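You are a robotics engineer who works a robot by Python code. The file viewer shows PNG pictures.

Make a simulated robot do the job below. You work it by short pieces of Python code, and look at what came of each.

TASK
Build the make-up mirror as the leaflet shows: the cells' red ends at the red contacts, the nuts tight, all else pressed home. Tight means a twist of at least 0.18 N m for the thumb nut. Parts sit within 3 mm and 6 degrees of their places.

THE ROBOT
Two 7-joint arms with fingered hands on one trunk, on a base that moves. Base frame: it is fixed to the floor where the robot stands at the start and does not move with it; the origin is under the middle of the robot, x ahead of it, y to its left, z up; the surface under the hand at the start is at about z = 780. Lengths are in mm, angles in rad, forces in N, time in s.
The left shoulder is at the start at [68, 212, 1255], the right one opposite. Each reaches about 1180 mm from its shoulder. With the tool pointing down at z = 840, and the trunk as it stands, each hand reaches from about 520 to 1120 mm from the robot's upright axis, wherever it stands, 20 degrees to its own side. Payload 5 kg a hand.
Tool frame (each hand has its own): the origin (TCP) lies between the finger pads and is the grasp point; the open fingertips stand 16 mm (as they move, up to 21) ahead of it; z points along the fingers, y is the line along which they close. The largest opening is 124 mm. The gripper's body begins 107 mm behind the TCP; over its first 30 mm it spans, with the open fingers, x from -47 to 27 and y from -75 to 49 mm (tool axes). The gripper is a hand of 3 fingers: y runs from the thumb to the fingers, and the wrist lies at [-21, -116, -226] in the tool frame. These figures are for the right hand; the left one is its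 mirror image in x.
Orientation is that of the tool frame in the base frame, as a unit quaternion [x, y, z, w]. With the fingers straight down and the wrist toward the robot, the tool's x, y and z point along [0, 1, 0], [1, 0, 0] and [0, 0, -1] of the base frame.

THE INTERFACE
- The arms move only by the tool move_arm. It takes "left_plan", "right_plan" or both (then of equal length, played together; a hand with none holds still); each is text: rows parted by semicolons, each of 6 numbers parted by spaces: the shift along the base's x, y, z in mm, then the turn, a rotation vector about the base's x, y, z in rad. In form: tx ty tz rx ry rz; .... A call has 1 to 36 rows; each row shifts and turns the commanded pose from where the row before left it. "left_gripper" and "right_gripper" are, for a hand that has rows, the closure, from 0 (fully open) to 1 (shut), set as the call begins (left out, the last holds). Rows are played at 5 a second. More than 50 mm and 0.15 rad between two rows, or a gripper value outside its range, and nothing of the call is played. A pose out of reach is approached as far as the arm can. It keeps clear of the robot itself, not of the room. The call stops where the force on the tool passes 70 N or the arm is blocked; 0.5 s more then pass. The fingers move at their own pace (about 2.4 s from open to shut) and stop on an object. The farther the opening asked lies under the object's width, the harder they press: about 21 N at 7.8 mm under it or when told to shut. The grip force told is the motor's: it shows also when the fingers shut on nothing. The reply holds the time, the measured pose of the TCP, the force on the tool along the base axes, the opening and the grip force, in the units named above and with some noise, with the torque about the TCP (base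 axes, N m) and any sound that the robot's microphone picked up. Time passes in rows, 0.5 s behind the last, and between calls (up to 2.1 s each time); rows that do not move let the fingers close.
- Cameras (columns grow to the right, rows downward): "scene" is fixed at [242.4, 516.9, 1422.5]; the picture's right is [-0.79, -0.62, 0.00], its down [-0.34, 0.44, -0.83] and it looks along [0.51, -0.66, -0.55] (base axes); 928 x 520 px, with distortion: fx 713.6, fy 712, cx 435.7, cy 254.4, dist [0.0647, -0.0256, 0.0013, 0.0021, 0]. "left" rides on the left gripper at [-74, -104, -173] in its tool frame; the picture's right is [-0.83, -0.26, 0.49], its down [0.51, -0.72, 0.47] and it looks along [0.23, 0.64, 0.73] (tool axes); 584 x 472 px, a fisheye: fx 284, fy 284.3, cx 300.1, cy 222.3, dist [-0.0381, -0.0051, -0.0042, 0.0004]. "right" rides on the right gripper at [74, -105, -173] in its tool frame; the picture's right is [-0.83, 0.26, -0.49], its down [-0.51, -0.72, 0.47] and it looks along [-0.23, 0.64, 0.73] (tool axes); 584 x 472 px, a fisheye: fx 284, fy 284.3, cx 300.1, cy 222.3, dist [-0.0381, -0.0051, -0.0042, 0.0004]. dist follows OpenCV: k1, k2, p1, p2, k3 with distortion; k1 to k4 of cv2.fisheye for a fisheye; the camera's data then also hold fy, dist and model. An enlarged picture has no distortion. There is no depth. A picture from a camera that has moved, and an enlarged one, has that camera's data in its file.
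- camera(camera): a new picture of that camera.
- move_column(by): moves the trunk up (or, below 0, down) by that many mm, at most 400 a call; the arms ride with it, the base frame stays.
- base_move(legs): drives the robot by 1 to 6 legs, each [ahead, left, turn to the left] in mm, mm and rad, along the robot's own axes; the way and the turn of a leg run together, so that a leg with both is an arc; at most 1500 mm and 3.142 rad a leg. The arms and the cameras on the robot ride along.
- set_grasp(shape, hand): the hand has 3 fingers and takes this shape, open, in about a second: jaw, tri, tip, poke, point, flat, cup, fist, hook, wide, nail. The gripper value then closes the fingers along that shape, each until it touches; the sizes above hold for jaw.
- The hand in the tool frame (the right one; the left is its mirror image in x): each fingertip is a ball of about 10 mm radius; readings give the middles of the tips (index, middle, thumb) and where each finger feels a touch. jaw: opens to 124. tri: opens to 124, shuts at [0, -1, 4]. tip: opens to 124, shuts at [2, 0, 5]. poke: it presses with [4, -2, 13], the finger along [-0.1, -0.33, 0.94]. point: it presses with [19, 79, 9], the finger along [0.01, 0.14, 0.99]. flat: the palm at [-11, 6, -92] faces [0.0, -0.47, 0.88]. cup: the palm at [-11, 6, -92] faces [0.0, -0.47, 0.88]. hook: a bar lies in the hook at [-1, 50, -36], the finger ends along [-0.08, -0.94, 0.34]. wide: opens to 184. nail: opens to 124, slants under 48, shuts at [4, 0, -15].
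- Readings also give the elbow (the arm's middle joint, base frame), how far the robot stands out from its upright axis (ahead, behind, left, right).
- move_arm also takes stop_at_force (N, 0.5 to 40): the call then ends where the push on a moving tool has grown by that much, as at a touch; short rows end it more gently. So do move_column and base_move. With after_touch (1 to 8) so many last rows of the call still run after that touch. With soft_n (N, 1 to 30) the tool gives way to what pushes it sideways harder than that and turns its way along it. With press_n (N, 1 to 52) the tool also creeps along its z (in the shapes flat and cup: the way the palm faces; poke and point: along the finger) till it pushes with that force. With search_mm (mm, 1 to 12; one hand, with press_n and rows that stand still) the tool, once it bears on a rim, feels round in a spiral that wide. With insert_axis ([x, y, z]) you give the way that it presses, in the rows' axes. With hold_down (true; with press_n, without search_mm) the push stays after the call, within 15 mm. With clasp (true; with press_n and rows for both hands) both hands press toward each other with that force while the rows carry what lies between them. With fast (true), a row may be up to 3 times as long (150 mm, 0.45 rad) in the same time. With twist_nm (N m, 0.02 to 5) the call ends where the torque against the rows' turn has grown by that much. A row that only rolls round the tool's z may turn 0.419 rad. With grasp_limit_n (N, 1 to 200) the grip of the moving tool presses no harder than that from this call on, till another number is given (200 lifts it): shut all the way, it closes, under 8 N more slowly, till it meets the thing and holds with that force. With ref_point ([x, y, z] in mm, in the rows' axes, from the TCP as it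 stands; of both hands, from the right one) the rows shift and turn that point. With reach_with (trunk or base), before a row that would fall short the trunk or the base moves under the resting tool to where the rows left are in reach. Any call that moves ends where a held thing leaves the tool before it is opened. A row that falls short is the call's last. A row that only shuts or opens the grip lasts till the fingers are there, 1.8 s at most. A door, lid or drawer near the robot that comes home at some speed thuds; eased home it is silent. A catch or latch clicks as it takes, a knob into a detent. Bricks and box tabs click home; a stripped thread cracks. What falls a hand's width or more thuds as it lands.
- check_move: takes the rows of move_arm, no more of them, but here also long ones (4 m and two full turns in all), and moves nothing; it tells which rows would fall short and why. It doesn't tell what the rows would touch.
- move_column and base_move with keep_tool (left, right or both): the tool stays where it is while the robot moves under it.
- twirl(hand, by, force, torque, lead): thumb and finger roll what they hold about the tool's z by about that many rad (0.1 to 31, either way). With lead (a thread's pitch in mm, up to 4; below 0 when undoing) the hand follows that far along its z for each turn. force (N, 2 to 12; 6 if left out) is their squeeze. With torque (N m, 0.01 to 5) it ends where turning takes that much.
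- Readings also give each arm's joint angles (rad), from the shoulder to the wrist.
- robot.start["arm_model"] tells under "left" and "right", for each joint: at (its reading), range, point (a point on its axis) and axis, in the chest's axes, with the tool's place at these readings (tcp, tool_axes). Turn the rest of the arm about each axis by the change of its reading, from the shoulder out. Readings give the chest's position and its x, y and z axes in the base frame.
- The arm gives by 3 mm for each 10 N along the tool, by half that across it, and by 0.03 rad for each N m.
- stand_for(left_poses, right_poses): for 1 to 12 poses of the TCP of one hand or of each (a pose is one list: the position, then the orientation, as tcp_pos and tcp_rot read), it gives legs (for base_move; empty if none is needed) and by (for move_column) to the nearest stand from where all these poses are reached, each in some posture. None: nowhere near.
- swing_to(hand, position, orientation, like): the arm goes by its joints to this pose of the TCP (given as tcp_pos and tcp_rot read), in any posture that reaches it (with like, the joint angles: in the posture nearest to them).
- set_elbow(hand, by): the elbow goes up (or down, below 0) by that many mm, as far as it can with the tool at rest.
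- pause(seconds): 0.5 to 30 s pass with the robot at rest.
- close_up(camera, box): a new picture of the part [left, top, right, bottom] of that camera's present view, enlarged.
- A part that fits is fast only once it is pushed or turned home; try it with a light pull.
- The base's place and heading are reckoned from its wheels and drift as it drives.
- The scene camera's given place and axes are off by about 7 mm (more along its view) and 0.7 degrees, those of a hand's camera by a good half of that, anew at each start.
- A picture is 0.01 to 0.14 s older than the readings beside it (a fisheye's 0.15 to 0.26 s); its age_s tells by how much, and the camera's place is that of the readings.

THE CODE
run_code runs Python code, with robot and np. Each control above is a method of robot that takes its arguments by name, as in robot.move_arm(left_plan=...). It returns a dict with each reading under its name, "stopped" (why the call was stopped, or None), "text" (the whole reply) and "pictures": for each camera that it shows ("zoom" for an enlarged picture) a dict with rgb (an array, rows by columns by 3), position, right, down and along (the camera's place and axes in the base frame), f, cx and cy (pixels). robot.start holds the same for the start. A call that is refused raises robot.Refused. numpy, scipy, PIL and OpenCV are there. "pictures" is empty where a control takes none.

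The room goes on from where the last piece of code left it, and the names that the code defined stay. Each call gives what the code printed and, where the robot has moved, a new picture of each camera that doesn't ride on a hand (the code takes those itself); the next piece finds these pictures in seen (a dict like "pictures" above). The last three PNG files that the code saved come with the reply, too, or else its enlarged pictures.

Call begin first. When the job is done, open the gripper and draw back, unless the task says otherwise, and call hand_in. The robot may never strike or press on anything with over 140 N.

Request:
begin()

```text
The code runs in /workdir/runs/start0.
clock: 0.0
left_tcp_pos: [803.0, 307.8, 1015.5]
left_tcp_rot: [0.707, 0.707, 0.0, 0.001]
left_ft_force: [-0.1, -0.2, -0.5]
left_moment: [0.0, -0.04, -0.02]
left_grip_width: 123.7
left_grip_force: 0.1
left_shape: jaw
left_fingertips: [[-9.0, 71.3, 3.8], [16.4, 71.4, 4.7], [0.2, -71.4, 1.4]]
left_joint angles: [1.218, 0.679, -0.401, 1.796, 0.672, -1.614, 0.454]
left_elbow: [356.5, 501.1, 1006.4]
right_tcp_pos: [634.0, -281.3, 1102.2]
right_tcp_rot: [0.708, 0.707, 0.001, 0.0]
right_ft_force: [0.9, 0.0, 0.5]
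right_moment: [0.01, 0.01, -0.01]
right_grip_width: 123.4
right_grip_force: 0.1
right_shape: jaw
right_fingertips: [[8.9, 71.9, 3.5], [-16.4, 71.3, 5.6], [0.1, -71.5, 1.8]]
right_joint angles: [1.218, 0.913, -0.384, 2.244, -2.222, 1.81, -2.375]
right_elbow: [303.5, -582.4, 1059.1]
trunk travel left (down, up): [-448.0, 115.0]
robot x, y, heading: [-2.6, -0.5, 0.005]
stands out: [899.0, 260.0, 596.0, 678.0]
chest position: [50.1, 0.3, 1263.4]
chest axes: [[0.9001, 0.0, -0.4357], [0.0, 1.0, 0.0], [0.4357, 0.0, 0.9001]]
at 0 s; pictures: scene
```

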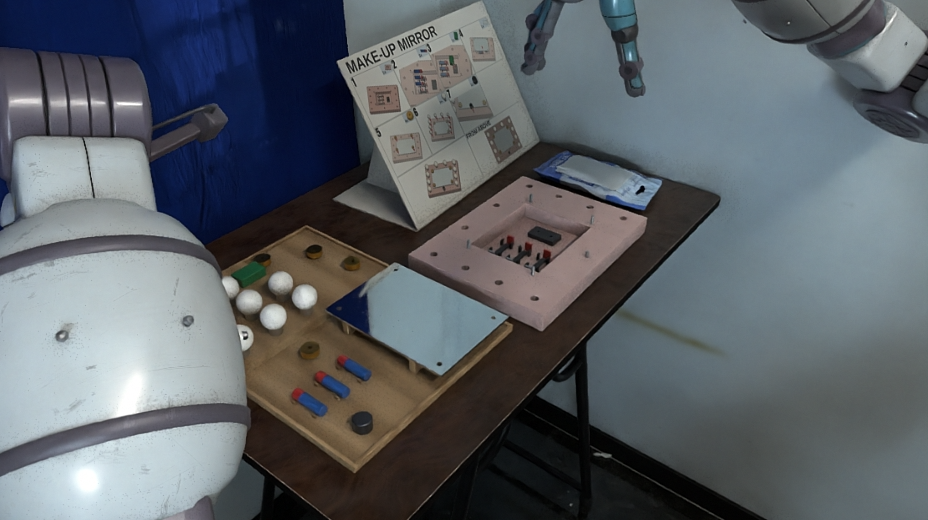

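```python
from PIL import Image
import cv2, json
def save(p,name):
    Image.fromarray(p['rgb']).save(name)
print(robot.start.keys())
print(robot.start['arm_model'])
r=robot.close_up(camera='scene',box=[330,0,550,235]); print(r['text']); save(r['pictures']['zoom'],'leaf.png')
print({k:v for k,v in r['pictures']['zoom'].items() if k!='rgb'}, r['pictures']['zoom']['rgb'].shape)
r=robot.camera(camera='left'); save(r['pictures']['left'],'l.png'); print({k:v for k,v in r['pictures']['left'].items() if k!='rgb'})
r=robot.camera(camera='right'); save(r['pictures']['right'],'r.png')
```

```text
dict_keys(['stopped', 'text', 'clock', 'left_tcp_pos', 'left_tcp_rot', 'left_ft_force', 'left_moment', 'left_grip_width', 'left_grip_force', 'left_shape', 'left_fingertips', 'left_joint angles', 'left_elbow', 'right_tcp_pos', 'right_tcp_rot', 'right_ft_force', 'right_moment', 'right_grip_width', 'right_grip_force', 'right_shape', 'right_fingertips', 'right_joint angles', 'right_elbow', 'trunk travel left (down, up)', 'robot x, y, heading', 'stands out', 'chest position', 'chest axes', 'pictures', 'arm_model'])
{'left': {'at': [1.21789, 0.67946, -0.40195, 1.79664, 0.67143, -1.61495, 0.45379], 'range': [[-1.15192, 2.96706], [-0.40143, 2.56563], [-2.56563, 2.56563], [0.03491, 2.51327], [-2.86234, 2.86234], [-2.00713, 2.00713], [-3.00197, 3.00197]], 'point': [[20.0, 127.9, 0.0], [20.0, 211.7, 0.0], [124.8, 301.9, -38.6], [388.9, 501.4, -100.7], [471.4, 459.2, 11.9], [582.9, 327.8, 257.9], [631.8, 327.8, 232.7]], 'axis': [[0.0, -1.0, 0.0], [0.3456, 0.0, 0.9384], [-0.73, -0.6284, 0.2688], [0.4074, -0.7159, -0.567], [-0.3714, 0.4373, -0.819], [-0.2001, -0.8991, -0.3893], [-0.8894, 0.0, 0.4572]], 'slides': [False, False, False, False, False, False, False], 'tcp': [785.3, 306.5, 105.2], 'tool_axes':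 [[-0.0003, 1.0, -0.0005], [0.9003, 0.0005, 0.4352], [0.4352, -0.0003, -0.9003]]}, 'right': {'at': [1.21841, 0.91281, -0.3845, 2.24519, -2.22093, 1.80991, -2.37592], 'range': [[-1.15192, 2.96706], [-0.40143, 2.56563], [-2.56563, 2.56563], [0.03491, 2.51327], [-2.86234, 2.86234], [-2.00713, 2.00713], [-3.00197, 3.00197]], 'point': [[20.0, -128.0, 0.0], [20.0, -211.7, 0.0], [102.4, -325.3, -30.3], [316.1, -582.0, -73.4], [361.0, -503.9, 41.2], [393.8, -301.8, 260.8], [442.7, -301.8, 235.7]], 'axis': [[0.0, -1.0, 0.0], [-0.3452, 0.0, -0.9385], [0.574, -0.7912, -0.2111], [-0.5589, -0.5669, 0.6051], [0.1091, 0.6732, 0.7314], [-0.316, 0.7211, -0.6165], [0.8898, -0.0002, -0.4563]], 'slides': [False, False, False, False, False, False, False], 'tcp': [596.3, -280.5, 108.4], 'tool_axes': [[0.0003, 1.0, 0.0001], [0.8999, -0.0003, 0.4361], [0.4361, 0.0, -0.8999]]}}
2.22 times; it has an f, cx and cy of its own
{'position': array([ 242.4,  516.9, 1422.5]), 'right': array([-0.7881, -0.6155,  0.    ]), 'down': array([-0.3409,  0.4365, -0.8326]), 'along': array([ 0.5125, -0.6562, -0.5538]), 'f': 1581.4, 'cx': 454.7, 'cy': 561.3, 'age_s': 0.071} (518, 928, 3)
{'position': array([ 698.7,  233.6, 1190. ]), 'right': array([-0.2615, -0.8298, -0.493 ]), 'down': array([-0.7226,  0.507 , -0.4701]), 'along': array([ 0.6399,  0.2332, -0.7322]), 'f': 284.0, 'cx': 300.1, 'cy': 222.3, 'fy': 284.3, 'dist': array([-0.0381, -0.0051, -0.0042,  0.0004]), 'model': 'fisheye', 'age_s': 0.224}
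at 0 s; pictures: leaf.png, l.png, r.png
```

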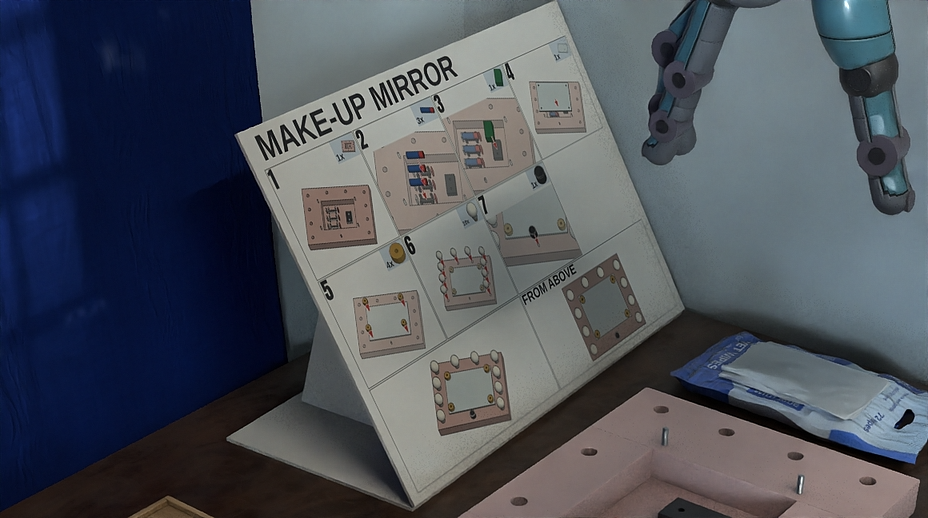

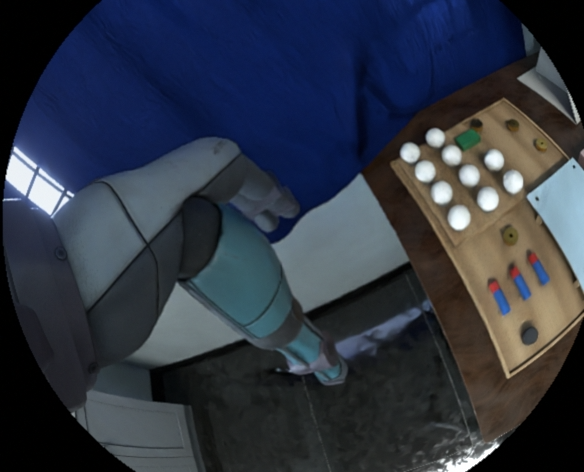

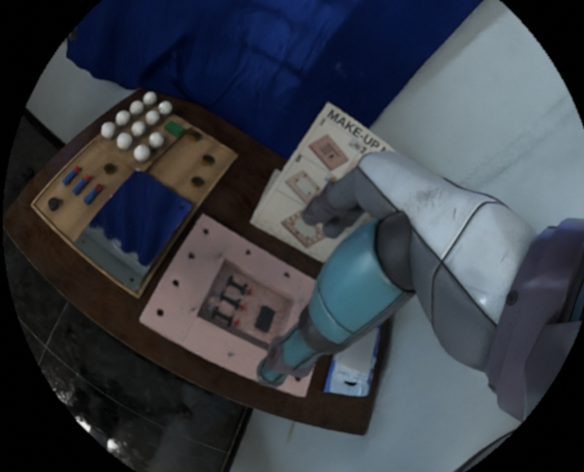

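```python
r=robot.close_up(camera='scene',box=[350,45,440,125]); save(r['pictures']['zoom'],'a.png');print(r['text'])
r=robot.close_up(camera='scene',box=[420,10,510,100]); save(r['pictures']['zoom'],'b.png')
r=robot.close_up(camera='scene',box=[370,85,500,175]); save(r['pictures']['zoom'],'c.png')
```

```text
6.52 times; it has an f, cx and cy of its own
at 0 s; pictures: a.png, b.png, c.png
```

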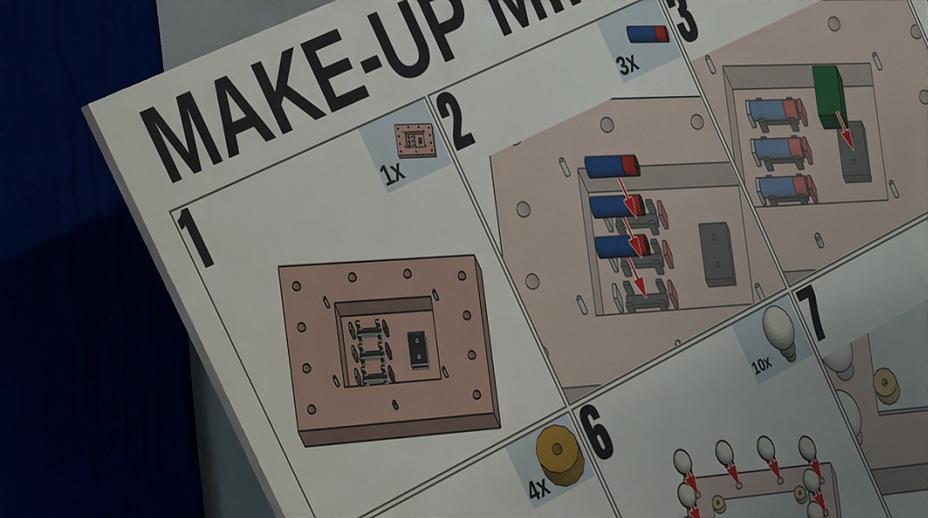

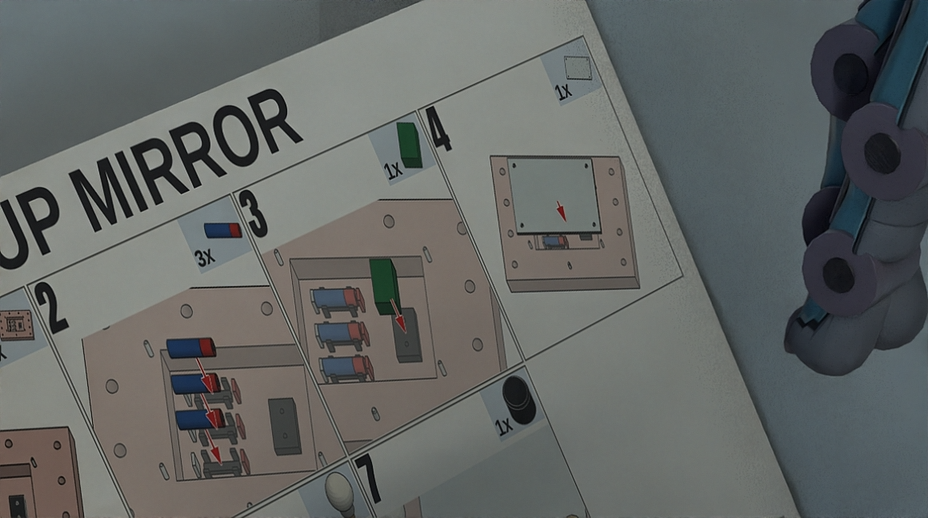

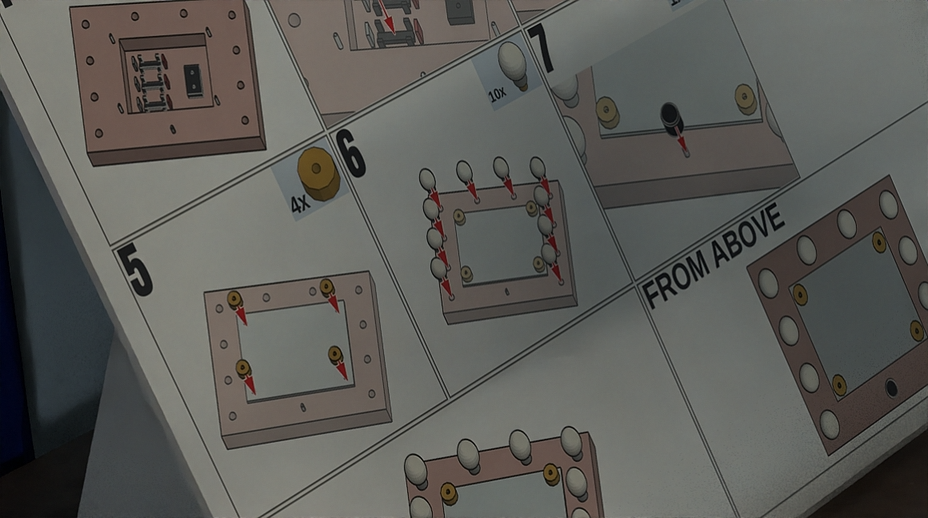

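```python
r=robot.close_up(camera='scene',box=[410,105,540,205]); save(r['pictures']['zoom'],'a.png');print(r['text'])
r=robot.close_up(camera='scene',box=[400,170,660,335]); save(r['pictures']['zoom'],'b.png')
r=robot.close_up(camera='scene',box=[200,215,520,480]); save(r['pictures']['zoom'],'c.png')
```

```text
5.18 times; it has an f, cx and cy of its own
at 0 s; pictures: a.png, b.png, c.png
```

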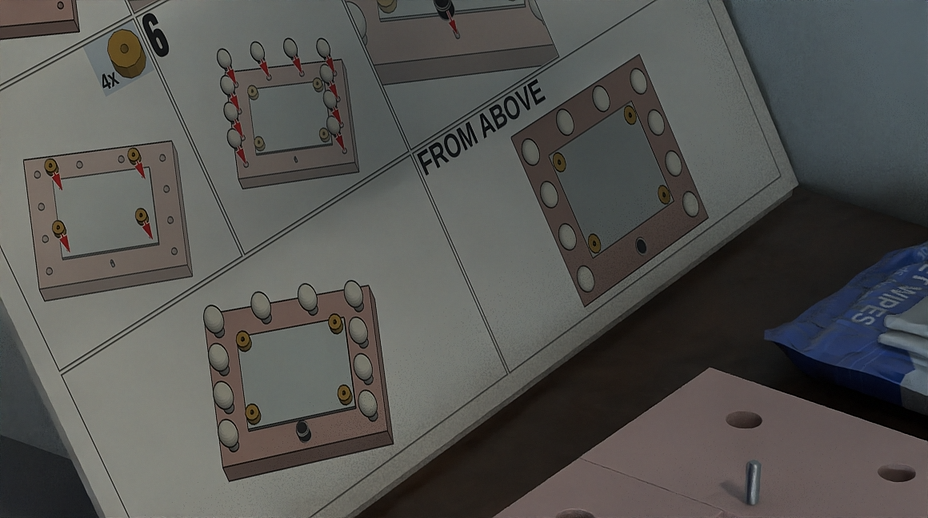

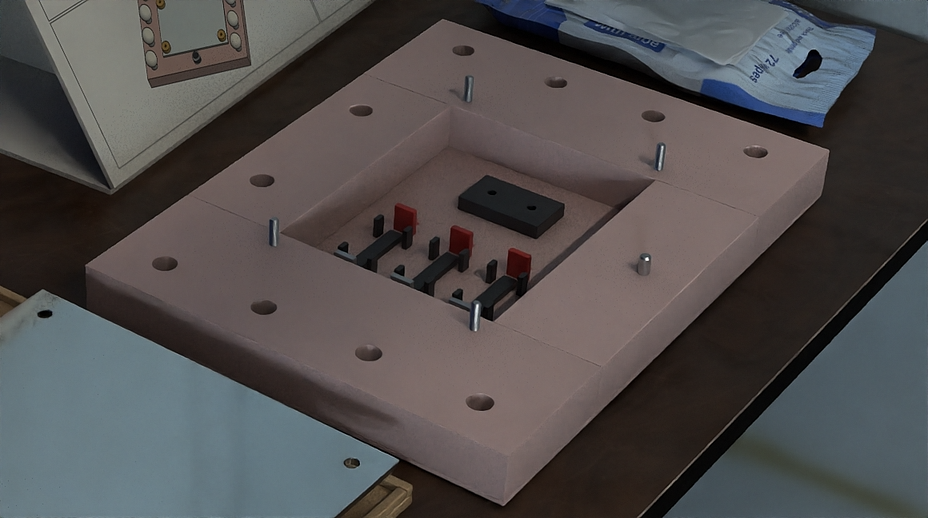

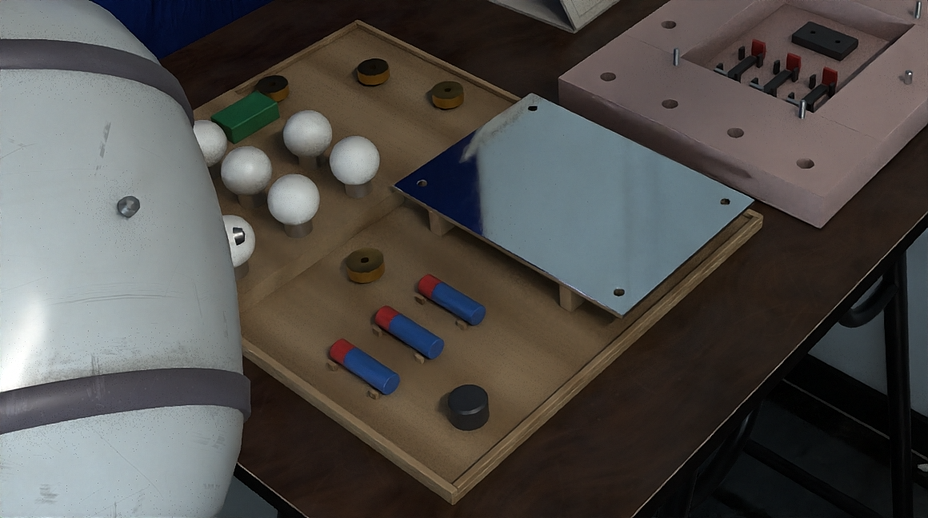

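```python
from scipy.spatial.transform import Rotation as Rot
np.set_printoptions(precision=2,suppress=True,linewidth=160)
def camR(p): return np.array([p['right'],p['down'],p['along']],float)
def Kof(p): return np.array([[p['f'],0,p['cx']],[0,p.get('fy',p['f']),p['cy']],[0,0,1.]])
def ray(p,uv):
    uv=np.array(uv,float).reshape(-1,1,2)
    K=Kof(p)
    if p.get('model')=='fisheye':
        n=cv2.fisheye.undistortPoints(uv,K,np.array(p['dist'],float).reshape(4,1)).reshape(-1,2)
    elif 'dist' in p:
        n=cv2.undistortPoints(uv,K,np.array(p['dist'],float)).reshape(-1,2)
    else:
        n=(uv.reshape(-1,2)-[K[0,2],K[1,2]])/[K[0,0],K[1,1]]
    d=np.c_[n,np.ones(len(n))]@camR(p)
    return d/np.linalg.norm(d,axis=1,keepdims=True)
def onz(p,uv,z):
    d=ray(p,uv); o=np.array(p['position'],float)
    t=(z-o[2])/d[:,2]
    out=o+d*t[:,None]
    return out[0] if np.ndim(uv)==1 else out
def proj(p,X):
    X=np.array(X,float); one=X.ndim==1
    c=(X.reshape(-1,3)-p['position'])@camR(p).T
    K=Kof(p)
    if p.get('model')=='fisheye':
        uv=cv2.fisheye.projectPoints(c.reshape(-1,1,3),np.zeros(3),np.zeros(3),K,np.array(p['dist'],float).reshape(4,1))[0].reshape(-1,2)
    else:
        uv=cv2.projectPoints(c.reshape(-1,1,3),np.zeros(3),np.zeros(3),K,np.array(p.get('dist',np.zeros(5)),float))[0].reshape(-1,2)
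    return uv[0] if one else uv
def tri(obs):
    A=np.zeros((3,3));b=np.zeros(3);L=[]
    for p,uv in obs:
        d=ray(p,uv)[0];o=np.array(p['position'],float);M=np.eye(3)-np.outer(d,d);A+=M;b+=M@o;L.append((M,o))
    X=np.linalg.solve(A,b)
    return X,[float(np.linalg.norm(M@(X-o))) for M,o in L]
S=robot.start['pictures']['scene']
print({k:v for k,v in S.items() if k!='rgb'})
for n,uv,z in [('base FL',(543,330),780),('baseTop BL',(408,254),810),('baseTop BR',(524,177),810),('baseTop FR',(647,218),810),('baseTop FL',(545,314),810),
 ('cell1',(310,403),795),('cell2',(331,385),795),('cell3',(354,368),795),('knob',(362,420),800),('nut',(309,349),795),('nut',(351,262),795),('nut',(314,250),795),('green',(248,273),800),('mirror',(397,264),810),('mirror',(327,309),810),('mirror',(441,376),810),('mirror',(509,317),810),('bulb',(304,297),830),('bulb',(273,317),830),('leaf',(416,230),780),('leaf',(541,141),780),('table',(720,197),780),('table',(330,519),780),('table',(245,454),780)]:
    print(n,onz(S,uv,z))
```

```text
{'position': array([ 242.4,  516.9, 1422.5]), 'right': array([-0.79, -0.62,  0.  ]), 'down': array([-0.34,  0.44, -0.83]), 'along': array([ 0.51, -0.66, -0.55]), 'f': 713.6, 'cx': 435.7, 'cy': 254.4, 'fy': 712.0, 'dist': array([ 0.06, -0.03,  0.  ,  0.  ,  0.  ]), 'model': 'radial', 'age_s': 0.071}
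base FL [ 601.08 -185.99  780.  ]
baseTop BL [ 843.78 -183.29  810.  ]
baseTop BR [ 840.07 -513.39  810.  ]
baseTop FR [ 599.52 -512.3   810.  ]
baseTop FL [ 599.85 -184.52  810.  ]
cell1 [743.24 121.86 795.  ]
cell2 [745.09  84.6  795.  ]
cell3 [743.77  44.74 795.  ]
knob [671.59 106.87 800.  ]
nut [815.95  54.51 795.  ]
nut [ 914.2  -128.27  795.  ]
nut [ 984.61 -116.77  795.  ]
green [1010.92   -6.1   800.  ]
mirror [ 839.32 -151.87  810.  ]
mirror [843.8   -7.92 810.  ]
mirror [637.42   0.61 810.  ]
mirror [ 635.02 -148.5   810.  ]
bulb [868.21   9.6  830.  ]
bulb [868.15  65.01 830.  ]
leaf [ 910.2  -283.27  780.  ]
leaf [ 929.46 -726.77  780.  ]
table [ 545.04 -713.88  780.  ]
table [618.15 214.21 780.  ]
table [755.43 212.71 780.  ]
at 0 s; pictures: none, as the robot has not moved
```

```python
import time,datetime
ST={'r':robot.start}
def upd(r):
    if 'right_tcp_pos' in r: ST['r']=r
    return r
def pos(h='right'): return np.array(ST['r'][h+'_tcp_pos'],float)
def rot(h='right'): return Rot.from_quat(ST['r'][h+'_tcp_rot'])
R0=Rot.from_matrix(np.array([[0,1,0],[1,0,0],[0,0,-1.]]).T)
def Rz(deg): return Rot.from_rotvec([0,0,np.radians(deg)])
def down(deg=0): return Rz(deg)*R0
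def rows2s(rows): return '; '.join(' '.join('%.4f'%v for v in r) for r in rows)
def mk(p0,r0,p1,r1,step=40,astep=0.13,n=None):
    d=np.array(p1,float)-p0; w=(r1*r0.inv()).as_rotvec()
    if n is None: n=max(1,int(np.ceil(max(np.linalg.norm(d)/step,np.linalg.norm(w)/astep))))
    return [list(d/n)+list(w/n)]*n
def brief(r,h='right'):
    R=Rot.from_quat(r[h+'_tcp_rot']); e=np.degrees((R*R0.inv()).as_rotvec())
    print('t=%.1f'%r['clock'],h,np.array(r[h+'_tcp_pos']),'rv',e,'F',r[h+'_ft_force'],'M',r[h+'_moment'],'w',r[h+'_grip_width'],'gf',r[h+'_grip_force'],'STOP:'+str(r['stopped']) if r['stopped'] else '')
    extra=[l for l in r['text'].split('\n') if not l.startswith(('left_','right_','clock','trunk travel','robot x','stands out','chest'))]
    if extra: print('   ',' | '.join(extra))
def mv(rows,h='right',g=None,quiet=False,**kw):
    a={h+'_plan':rows2s(rows)}
    if g is not None: a[h+'_gripper']=float(g)
    r=upd(robot.move_arm(**a,**kw))
    if not quiet: brief(r,h)
    return r
def goto(p,R=None,h='right',g=None,step=40,astep=0.13,quiet=False,**kw):
    if R is None: R=rot(h)
    rows=mk(pos(h),rot(h),p,R,step,astep)
    while len(rows)>36:
        r=mv(rows[:36],h,g,quiet,**kw); rows=rows[36:]
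        if r['stopped']: return r
    return mv(rows,h,g,quiet,**kw)
def cam(c='right'):
    r=robot.camera(camera=c); upd(r); return r['pictures'][c]
def zoom(c,box):
    r=robot.close_up(camera=c,box=[int(round(v)) for v in box]); upd(r); return r['pictures']['zoom']
r=robot.camera(camera='right'); print(r.keys()); print(r['text'])
z=zoom('right',[130,200,330,400]); print({k:v for k,v in z.items() if k!='rgb'},z['rgb'].shape); save(z,'a.png')
z=zoom('right',[20,80,250,300]); save(z,'b.png')
print(repr(S['right']),S['right'][0], r['pictures']['right']['position'][0])
```

```text
dict_keys(['stopped', 'text', 'taken', 'pictures'])
taken
{'position': array([ 528. , -207.3, 1274.3]), 'right': array([ 0.26, -0.83,  0.49]), 'down': array([-0.72, -0.51, -0.47]), 'along': array([ 0.64, -0.23, -0.73]), 'f': 585.1, 'cx': 509.4, 'cy': 53.5, 'age_s': 0.226} (584, 584, 3)
array([-0.79, -0.62,  0.  ]) -0.7881 528.0
at 0 s; pictures: a.png, b.png
```

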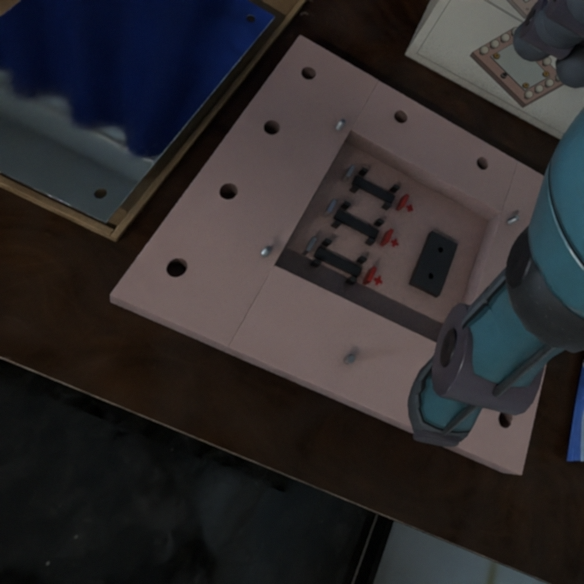

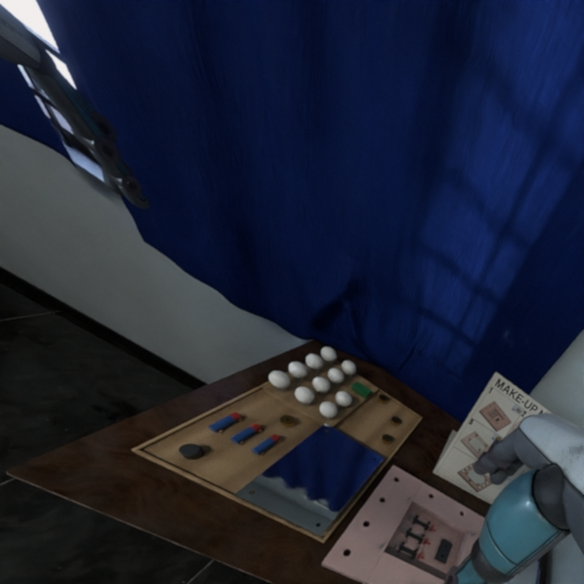

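```python
for uv in [(540,415),(640,470),(720,515)]: print('wall foot',onz(S,uv,0))
R_=r['pictures']['right']
for uv in [(248,420),(232,468)]: print('wall foot',onz(R_,uv,0))
L_=cam('left')
for uv in [(410,265),(300,335),(160,372)]: print('front wall foot',onz(L_,uv,0))
print('leaf top',tri([(S,(337,61)),(R_,(329,102))]))
print('leaf bottom left',tri([(S,(416,230)),(R_,(252,223))]))
r=goto([720,520,1020],h='left')
print(r['text'])
```

```text
wall foot [ 860.32 -727.39    0.  ]
wall foot [ 575.47 -722.86    0.  ]
wall foot [ 379.87 -717.49    0.  ]
wall foot [ 476.68 -697.87    0.  ]
wall foot [ 199.53 -703.37    0.  ]
front wall foot [1187.37  199.63    0.  ]
front wall foot [1127.84  805.73    0.  ]
front wall foot [1219.14 1986.25    0.  ]
leaf top (array([1035.41, -252.82, 1048.24]), [8.217202701930573, 8.217202701931004])
leaf bottom left (array([ 883.31, -258.94,  796.99]), [6.691047591034814, 6.691047591035042])
t=1.9 left [ 721.3  519.1 1019. ] rv [-0.08 -0.08  0.  ] F [0.1, 0.2, -0.5] M [-0.02, 0.03, 0.0] w 123.7 gf 0.2 
    left joints allow a turn about the tool's z of: [3.142, -2.618]
clock: 1.9
left_tcp_pos: [721.3, 519.1, 1019.0]
left_tcp_rot: [0.707, 0.707, 0.0, 0.001]
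left_ft_force: [0.1, 0.2, -0.5]
left_moment: [-0.02, 0.03, 0.0]
left_grip_width: 123.7
left_grip_force: 0.2
left_shape: jaw
left_fingertips: [[-9.0, 71.3, 3.8], [16.4, 71.4, 4.7], [0.2, -71.4, 1.4]]
left_joint angles: [0.923, 0.995, -0.072, 1.798, 0.956, -1.466, 0.23]
left_elbow: [217.6, 611.2, 1038.7]
right_tcp_pos: [634.5, -281.8, 1101.8]
right_tcp_rot: [0.708, 0.707, 0.001, 0.0]
right_ft_force: [0.2, 0.2, -0.3]
right_moment: [0.03, -0.02, 0.01]
right_grip_width: 123.5
right_grip_force: 0.1
right_shape: jaw
right_fingertips: [[8.9, 71.9, 3.5], [-16.4, 71.3, 5.6], [0.1, -71.5, 1.8]]
right_joint angles: [1.218, 0.913, -0.384, 2.244, -2.222, 1.81, -2.375]
right_elbow: [303.5, -582.4, 1059.1]
left joints allow a turn about the tool's z of: [3.142, -2.618]
trunk travel left (down, up): [-448.0, 115.0]
robot x, y, heading: [-2.6, -0.5, 0.005]
stands out: [817.0, 260.0, 700.0, 679.0]
chest position: [50.6, -0.9, 1263.8]
chest axes: [[0.8999, 0.0001, -0.4361], [0.0001, 1.0, 0.0004], [0.4361, -0.0004, 0.8999]]
at 2 s; pictures: scene
```

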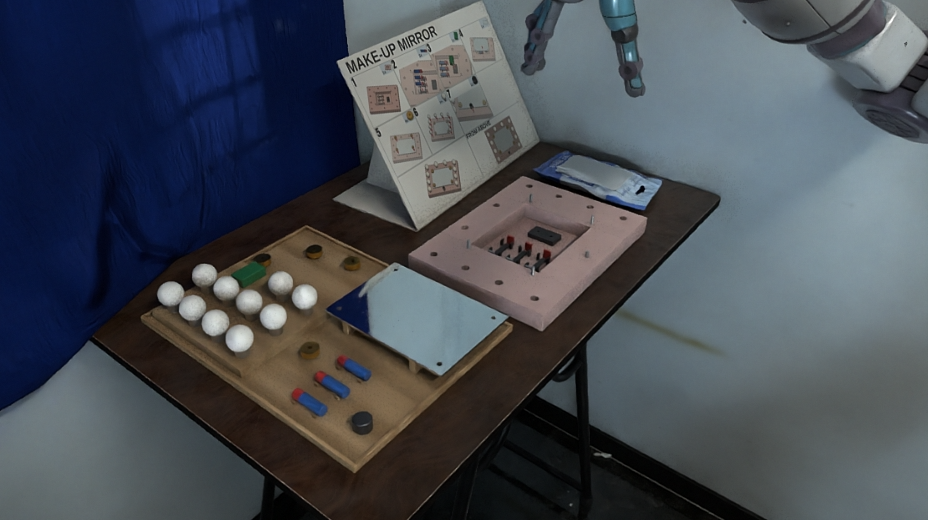

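```python
r=upd(robot.base_move(legs=[[0,130,0]])); print(r['text'])
def P(p,R): return list(map(float,p))+list(map(float,R.as_quat()))
print(robot.stand_for(right_poses=[P([1030,130,850],down(0)),P([1030,130,850],down(45)),P([744,122,795],down(90)),P([630,-480,850],down(0)),P([630,-215,850],down(0)),P([740,-75,810],down(90)),P([1010,0,800],down(0)),P([990,-117,795],down(0))])['text'])
```

```text
clock: 4.1
left_tcp_pos: [721.1, 648.3, 1018.2]
left_tcp_rot: [0.708, 0.706, 0.0, 0.001]
left_ft_force: [0.5, 0.2, -0.1]
left_moment: [-0.05, 0.03, -0.01]
left_grip_width: 123.7
left_grip_force: 0.1
left_shape: jaw
left_fingertips: [[-9.0, 71.3, 3.8], [16.4, 71.4, 4.7], [0.2, -71.4, 1.4]]
left_joint angles: [0.925, 0.995, -0.072, 1.798, 0.955, -1.468, 0.23]
left_elbow: [219.9, 739.8, 1036.9]
right_tcp_pos: [634.3, -152.4, 1102.4]
right_tcp_rot: [0.708, 0.706, 0.001, 0.0]
right_ft_force: [0.8, 0.0, -0.4]
right_moment: [-0.03, 0.02, 0.01]
right_grip_width: 123.5
right_grip_force: 0.1
right_shape: jaw
right_fingertips: [[8.9, 71.9, 3.5], [-16.4, 71.3, 5.6], [0.1, -71.5, 1.8]]
right_joint angles: [1.218, 0.913, -0.384, 2.244, -2.222, 1.81, -2.375]
right_elbow: [300.5, -454.0, 1060.9]
trunk travel left (down, up): [-448.0, 115.0]
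robot x, y, heading: [2.3, 125.1, 0.004]
stands out: [817.0, 260.0, 701.0, 678.0]
chest position: [48.5, 131.0, 1263.4]
chest axes: [[0.9001, -0.002, -0.4357], [0.0019, 1.0, -0.0007], [0.4357, -0.0002, 0.9001]]
legs: [[150.0, 75.0, 0.0]]
by: -100.0
at 4 s; pictures: scene
```

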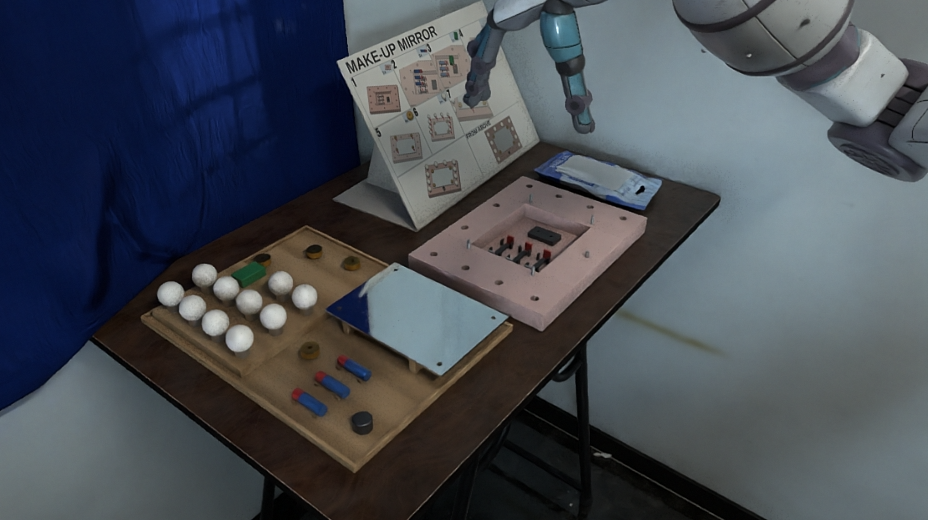

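```python
tests=[([1030,130,850],0),([1030,130,850],45),([1030,130,850],90),([1000,130,830],20),([744,122,795],90),([744,122,795],70),([630,-480,850],0),([630,-215,850],0),([740,-75,810],90),([1010,0,800],0),([1010,0,800],90),([990,-117,795],0),([720,-320,800],0),([720,-320,800],-90),([720,-350,820],0),([720,-350,820],90)]
for p,a in tests:
    print(p,a,robot.stand_for(right_poses=[P(p,down(a))])['text'].replace('\n',' '),'|', robot.check_move(right_plan=rows2s(mk(pos(),rot(),p,down(a),n=1)))['text'].replace('\n',' '))
```

```text
[1030, 130, 850] 0 legs: [[150.0, 75.0, 0.0]] by: 0.0 | every row is in reach right fingertips at the last pose, as now bent (base frame): [[1100.0, 139.0, 845.0], [1101.0, 114.0, 844.0], [957.0, 130.0, 847.0]]
[1030, 130, 850] 45 legs: [[150.0, 75.0, 0.0]] by: -100.0 | right hand would fall short: row 1 (row 1: joint 7 at its end (1 is at the shoulder); short by 118.0 mm and 0.175 rad; another posture of the arm reaches the last pose; with reach_with the robot looks for a place from which the rows are in reach) right fingertips at the last pose, as now bent (base frame): [[1073.0, 187.0, 845.0], [1091.0, 170.0, 844.0], [978.0, 79.0, 847.0]]
[1030, 130, 850] 90 legs: [[300.0, 0.0, 0.0]] by: 0.0 | right hand would fall short: row 1 (row 1: joint 7 at its end (1 is at the shoulder); short by 286.0 mm and 0.838 rad; the last pose is in reach with the trunk moved by -350.0 mm; with reach_with the robot looks for a place from which the rows are in reach) right fingertips at the last pose, as now bent (base frame): [[1020.0, 201.0, 845.0], [1045.0, 202.0, 844.0], [1029.0, 58.0, 847.0]]
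[1000, 130, 830] 20 legs: [[150.0, 0.0, 0.0]] by: 0.0 | every row is in reach right fingertips at the last pose, as now bent (base frame): [[1062.0, 163.0, 825.0], [1072.0, 140.0, 824.0], [931.0, 105.0, 827.0]]
[744, 122, 795] 90 legs: [] by: 0.0 | right hand would fall short: row 1 (row 1: joint 7 at its end (1 is at the shoulder); short by 169.0 mm and 0.628 rad; another posture of the arm reaches the last pose; with reach_with the robot looks for a place from which the rows are in reach) right fingertips at the last pose, as now bent (base frame): [[734.0, 193.0, 790.0], [759.0, 194.0, 789.0], [743.0, 50.0, 792.0]]
[744, 122, 795] 70 legs: [] by: 0.0 | right hand would fall short: row 1 (row 1: joint 7 at its end (1 is at the shoulder); short by 74.0 mm and 0.227 rad; another posture of the arm reaches the last pose; with reach_with the robot looks for a place from which the rows are in reach) right fingertips at the last pose, as now bent (base frame): [[758.0, 192.0, 790.0], [782.0, 184.0, 789.0], [718.0, 54.0, 792.0]]
[630, -480, 850] 0 legs: [] by: 0.0 | every row is in reach right fingertips at the last pose, as now bent (base frame): [[700.0, -471.0, 845.0], [701.0, -496.0, 844.0], [557.0, -480.0, 847.0]]
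[630, -215, 850] 0 legs: [] by: 0.0 | every row is in reach right fingertips at the last pose, as now bent (base frame): [[700.0, -206.0, 845.0], [701.0, -231.0, 844.0], [557.0, -215.0, 847.0]]
[740, -75, 810] 90 legs: [] by: 0.0 | right hand would fall short: row 1 (row 1: joint 7 at its end (1 is at the shoulder); short by 171.0 mm and 0.838 rad; another posture of the arm reaches the last pose; with reach_with the robot looks for a place from which the rows are in reach) right fingertips at the last pose, as now bent (base frame): [[730.0, -4.0, 805.0], [755.0, -3.0, 804.0], [739.0, -147.0, 807.0]]
[1010, 0, 800] 0 legs: [[150.0, 0.0, 0.0]] by: 0.0 | every row is in reach right fingertips at the last pose, as now bent (base frame): [[1080.0, 9.0, 795.0], [1081.0, -16.0, 794.0], [937.0, 0.0, 797.0]]
[1010, 0, 800] 90 legs: [[225.0, 0.0, 0.0]] by: -100.0 | right hand would fall short: row 1 (row 1: joint 7 at its end (1 is at the shoulder); short by 294.0 mm and 0.908 rad; the last pose is in reach with the trunk moved by -250.0 mm; with reach_with the robot looks for a place from which the rows are in reach) right fingertips at the last pose, as now bent (base frame): [[1000.0, 71.0, 795.0], [1025.0, 72.0, 794.0], [1009.0, -72.0, 797.0]]
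[990, -117, 795] 0 legs: [[75.0, 0.0, 0.0]] by: -100.0 | every row is in reach right fingertips at the last pose, as now bent (base frame): [[1060.0, -108.0, 790.0], [1061.0, -133.0, 789.0], [917.0, -117.0, 792.0]]
[720, -320, 800] 0 legs: [] by: 0.0 | every row is in reach right fingertips at the last pose, as now bent (base frame): [[790.0, -311.0, 795.0], [791.0, -336.0, 794.0], [647.0, -320.0, 797.0]]
[720, -320, 800] -90 legs: [] by: 0.0 | every row is in reach right fingertips at the last pose, as now bent (base frame): [[728.0, -391.0, 795.0], [703.0, -392.0, 794.0], [719.0, -248.0, 797.0]]
[720, -350, 820] 0 legs: [] by: 0.0 | every row is in reach right fingertips at the last pose, as now bent (base frame): [[790.0, -341.0, 815.0], [791.0, -366.0, 814.0], [647.0, -350.0, 817.0]]
[720, -350, 820] 90 legs: [[75.0, 0.0, 0.0]] by: 0.0 | right hand would fall short: row 1 (row 1: joint 7 at its end (1 is at the shoulder); short by 234.0 mm and 1.03 rad; another posture of the arm reaches the last pose; with reach_with the robot looks for a place from which the rows are in reach) right fingertips at the last pose, as now bent (base frame): [[710.0, -279.0, 815.0], [735.0, -278.0, 814.0], [719.0, -422.0, 817.0]]
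at 4 s; pictures: scene
```

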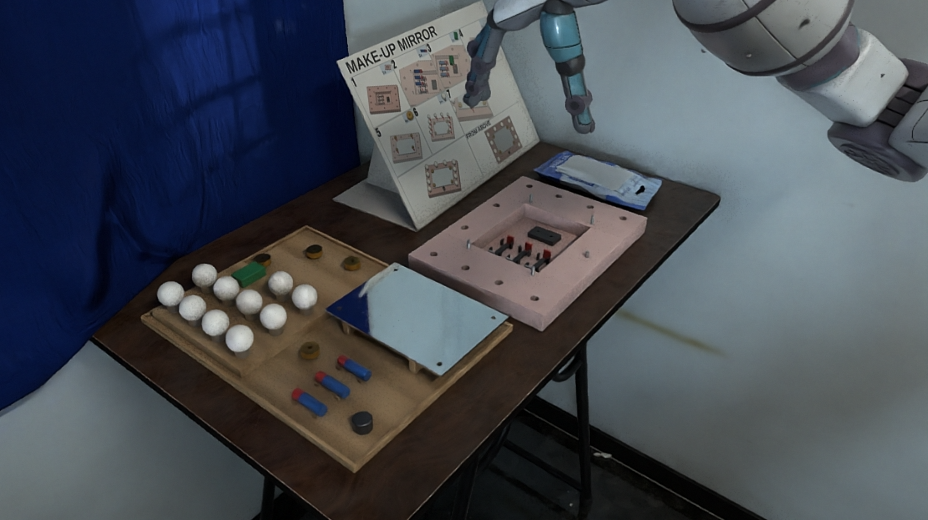

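```python
try:
    r=upd(robot.swing_to(hand='right',position=[680,-100,1100],orientation=list(down(0).as_quat()),like=[1.218,0.913,-0.384,2.1,0.92,-1.7,0.7])); print(r['text'])
except robot.Refused as e: print('refused',e)
```

```text
clock: 11.0
left_tcp_pos: [720.9, 647.2, 1020.6]
left_tcp_rot: [0.708, 0.706, 0.0, 0.001]
left_ft_force: [0.7, 0.0, -0.3]
left_moment: [0.01, -0.01, 0.0]
left_grip_width: 123.7
left_grip_force: 0.1
left_shape: jaw
left_fingertips: [[-9.0, 71.3, 3.8], [16.4, 71.4, 4.7], [0.2, -71.4, 1.4]]
left_joint angles: [0.925, 0.995, -0.072, 1.798, 0.955, -1.468, 0.23]
left_elbow: [219.9, 739.8, 1036.9]
right_tcp_pos: [680.2, -99.0, 1099.7]
right_tcp_rot: [0.707, 0.707, 0.0, -0.002]
right_ft_force: [-0.1, 0.0, 0.8]
right_moment: [0.02, 0.0, -0.02]
right_grip_width: 123.8
right_grip_force: 0.0
right_shape: jaw
right_fingertips: [[8.9, 71.9, 3.5], [-16.4, 71.3, 5.6], [0.1, -71.5, 1.8]]
right_joint angles: [1.503, 0.929, -0.764, 2.145, 0.946, -1.681, 0.908]
right_elbow: [345.7, -449.8, 1125.3]
trunk travel left (down, up): [-448.0, 115.0]
robot x, y, heading: [2.3, 125.1, 0.004]
stands out: [817.0, 260.0, 700.0, 674.0]
chest position: [49.9, 129.2, 1263.3]
chest axes: [[0.9, -0.0019, -0.4359], [0.0021, 1.0, 0.0001], [0.4359, -0.001, 0.9]]
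at 11 s; pictures: scene
```

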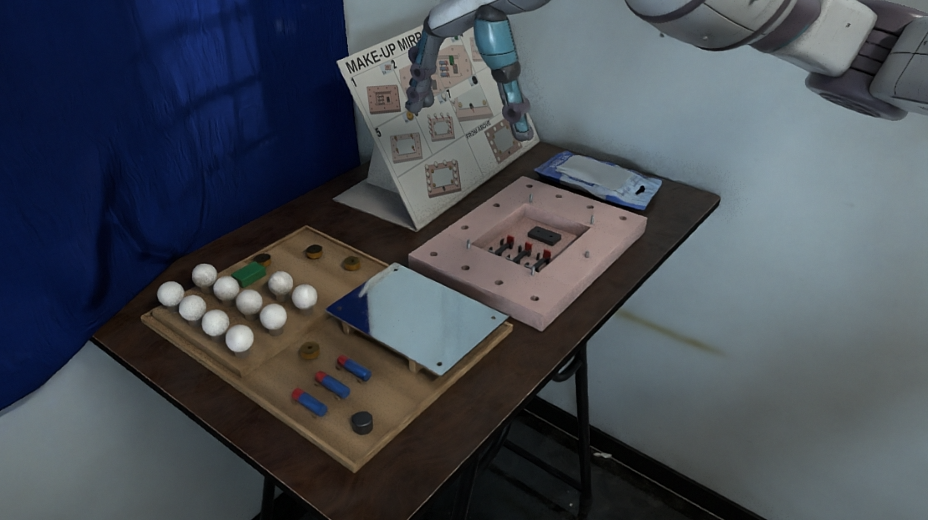

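```python
def chk(p,R,h='right'):
    t=robot.check_move(**{h+'_plan':rows2s(mk(pos(h),rot(h),p,R,n=1))})['text'].replace('\n',' ')
    return t.split(h+' fingertips')[0]
for dx in (0,100):
  print('dx',dx)
  for p,a in tests:
    print(p,a,chk(np.array(p)-[dx,0,0],down(a)))
```

```text
dx 0
[1030, 130, 850] 0 every row is in reach 
[1030, 130, 850] 45 every row is in reach 
[1030, 130, 850] 90 right hand would fall short: row 1 (row 1: the arm is stretched; short by 68.0 mm and 0.209 rad; the last pose is in reach with the trunk moved by -350.0 mm; with reach_with the robot looks for a place from which the rows are in reach) 
[1000, 130, 830] 20 every row is in reach 
[744, 122, 795] 90 every row is in reach 
[744, 122, 795] 70 every row is in reach 
[630, -480, 850] 0 every row is in reach 
[630, -215, 850] 0 every row is in reach 
[740, -75, 810] 90 every row is in reach 
[1010, 0, 800] 0 every row is in reach 
[1010, 0, 800] 90 right hand would fall short: row 1 (row 1: the arm is stretched; short by 55.0 mm and 0.192 rad; the last pose is in reach with the trunk moved by -250.0 mm; with reach_with the robot looks for a place from which the rows are in reach) 
[990, -117, 795] 0 every row is in reach 
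[720, -320, 800] 0 every row is in reach 
[720, -320, 800] -90 every row is in reach 
[720, -350, 820] 0 every row is in reach 
[720, -350, 820] 90 every row is in reach 
dx 100
[1030, 130, 850] 0 every row is in reach 
[1030, 130, 850] 45 every row is in reach 
[1030, 130, 850] 90 every row is in reach 
[1000, 130, 830] 20 every row is in reach 
[744, 122, 795] 90 every row is in reach 
[744, 122, 795] 70 every row is in reach 
[630, -480, 850] 0 every row is in reach 
[630, -215, 850] 0 every row is in reach 
[740, -75, 810] 90 every row is in reach 
[1010, 0, 800] 0 every row is in reach 
[1010, 0, 800] 90 every row is in reach 
[990, -117, 795] 0 every row is in reach 
[720, -320, 800] 0 every row is in reach 
[720, -320, 800] -90 every row is in reach 
[720, -350, 820] 0 every row is in reach 
[720, -350, 820] 90 every row is in reach
at 11 s; pictures: scene
```

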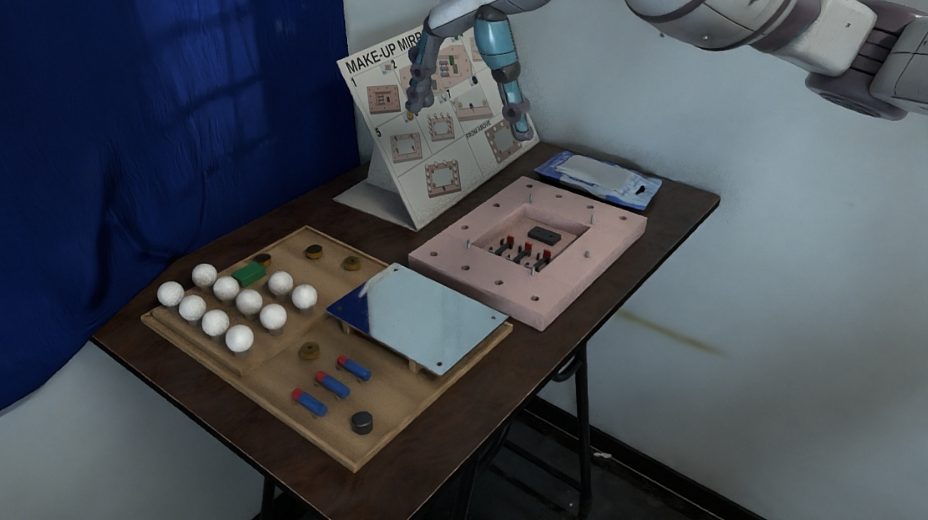

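```python
r=upd(robot.base_move(legs=[[100,0,0]])); brief(r); print(r['robot x, y, heading'])
r=goto([700,-380,960],down(0)); print(r['right_elbow'],r['stands out'])
for i in range(6):
    r=upd(robot.pause(seconds=0.5)); p=cam('right')
    Rm=rot().as_matrix()
    print(r['right_tcp_pos'],r['right_tcp_rot'],p['position'],['%.4f'%v for v in p['along']],r['right_joint angles'],r['chest position'])
save(p,'r.png')
```

```text
t=12.8 right [ 780.6 -101.3 1099.8] rv [ 0.    0.   -0.16] F [0.1, -0.3, -0.1] M [-0.01, 0.01, -0.01] w 123.8 gf 0.0 
[100.7, 128.0, -0.005]
t=15.1 right [ 700.1 -381.4  960.4] rv [ 0.08  0.08 -0.16] F [-0.7, -0.1, -0.3] M [-0.02, 0.02, -0.01] w 123.8 gf 0.1 
    right joints allow a turn about the tool's z of: [2.269, -3.491]
[180.9, -564.2, 1283.5] [817.0, 260.0, 700.0, 770.0]
[699.9, -381.2, 960.7] [0.708, 0.706, 0.0, 0.0] [ 593.8 -307.7 1134.2] ['0.6400', '-0.2313', '-0.7327'] [0.984, 1.656, -0.745, 2.08, 1.152, -0.798, 0.649] [152.2, 129.6, 1263.0]
[699.9, -381.2, 960.7] [0.708, 0.706, 0.0, 0.0] [ 593.8 -307.6 1134.3] ['0.6400', '-0.2313', '-0.7326'] [0.986, 1.656, -0.745, 2.08, 1.152, -0.798, 0.649] [152.2, 129.6, 1263.0]
[699.9, -381.2, 960.7] [0.708, 0.706, 0.0, 0.0] [ 593.8 -307.6 1134.2] ['0.6400', '-0.2313', '-0.7327'] [0.986, 1.656, -0.745, 2.08, 1.152, -0.798, 0.649] [152.2, 129.6, 1263.0]
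[699.9, -381.2, 960.7] [0.708, 0.706, 0.0, 0.0] [ 593.8 -307.6 1134.2] ['0.6400', '-0.2314', '-0.7327'] [0.984, 1.656, -0.745, 2.08, 1.152, -0.798, 0.649] [152.2, 129.6, 1263.0]
[699.9, -381.2, 960.7] [0.708, 0.706, 0.0, 0.0] [ 593.8 -307.6 1134.2] ['0.6400', '-0.2314', '-0.7327'] [0.984, 1.656, -0.745, 2.08, 1.152, -0.798, 0.649] [152.2, 129.6, 1263.0]
[699.9, -381.2, 960.7] [0.708, 0.706, 0.0, 0.0] [ 593.8 -307.6 1134.2] ['0.6400', '-0.2314', '-0.7327'] [0.984, 1.656, -0.745, 2.08, 1.152, -0.798, 0.649] [152.2, 129.6, 1263.0]
at 18 s; pictures: scene, r.png
```

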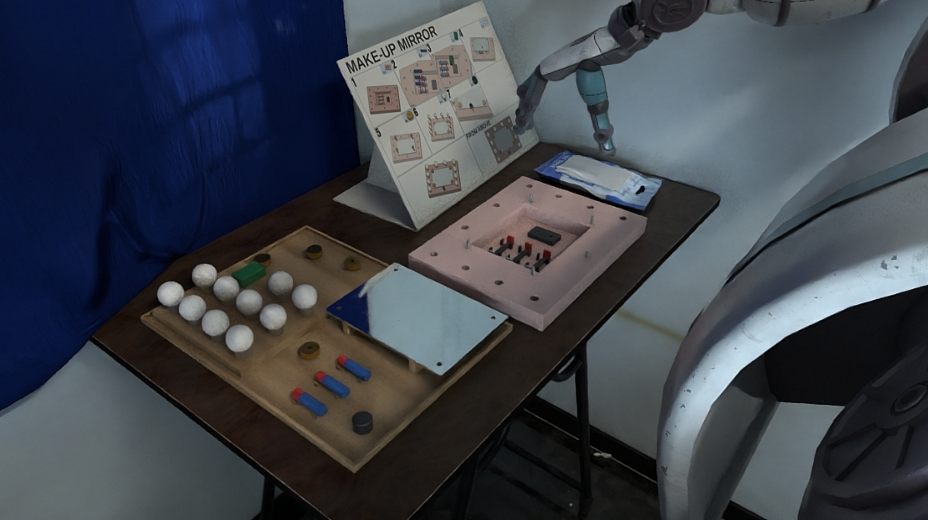

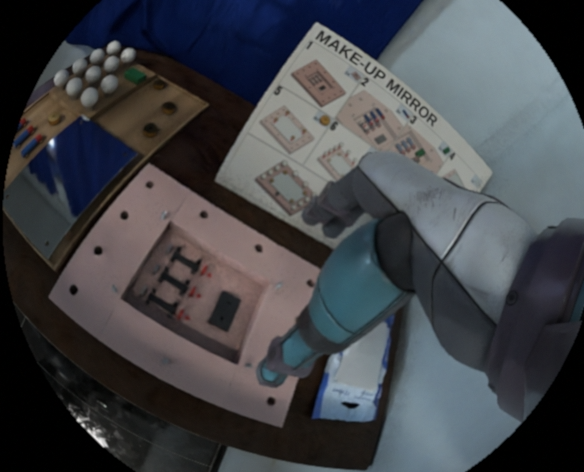

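```python
def zoomat(c,p,X,half):
    uv=proj(p,X); H,W=p['rgb'].shape[:2]
    hx=half*(928/520 if c=='scene' else 1)
    b=[max(0,uv[0]-hx),max(0,uv[1]-half),min(W,uv[0]+hx),min(H,uv[1]+half)]
    return zoom(c,b)
def ortho(p,c,half,z,s=3,grid=10,gain=1.0):
    # top view: up=+x, right=-y ; s px per mm
    hx,hy=(half,half) if np.isscalar(half) else half
    xs=c[0]+hx-np.arange(int(2*hx*s))/s; ys=c[1]+hy-np.arange(int(2*hy*s))/s
    Y,X=np.meshgrid(ys,xs)
    uv=proj(p,np.c_[X.ravel(),Y.ravel(),np.full(X.size,z)]).astype(np.float32).reshape(X.shape+(2,))
    im=cv2.remap(np.ascontiguousarray(p['rgb']),uv[...,0],uv[...,1],cv2.INTER_CUBIC)
    im=np.clip(im.astype(float)*gain,0,255).astype(np.uint8)
    if grid:
        ov=im.copy()
        for x in np.arange(np.ceil(xs[-1]/grid)*grid,xs[0],grid):
            v=int(round((xs[0]-x)*s)); cv2.line(ov,(0,v),(im.shape[1],v),(255,255,0),1); cv2.putText(im,'%d'%x,(0,v-2),0,0.35,(255,255,0),1);cv2.putText(ov,'%d'%x,(0,v-2),0,0.35,(255,255,0),1)
        for y in np.arange(np.ceil(ys[-1]/grid)*grid,ys[0],grid):
            u=int(round((ys[0]-y)*s)); cv2.line(ov,(u,0),(u,im.shape[0]),(255,255,0),1); cv2.putText(im,'%d'%y,(u+2,10),0,0.35,(255,255,0),1);cv2.putText(ov,'%d'%y,(u+2,10),0,0.35,(255,255,0),1)
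        im=cv2.addWeighted(im,0.75,ov,0.25,0)
    return im
def sv(im,n): Image.fromarray(im).save(n)
t0=time.time()
z=zoomat('right',p,[720,-345,795],50); print(time.time()-t0); save(z,'a.png')
sv(ortho(p,[720,-350],(140,190),810,s=2.5,grid=20,gain=1.3),'b.png')
zs=zoom('scene',[400,170,660,335])
sv(ortho(zs,[720,-350],(140,190),810,s=2.5,grid=20,gain=1.3),'c.png')
```

```text
6.750537633895874
at 18 s; pictures: a.png, b.png, c.png
```

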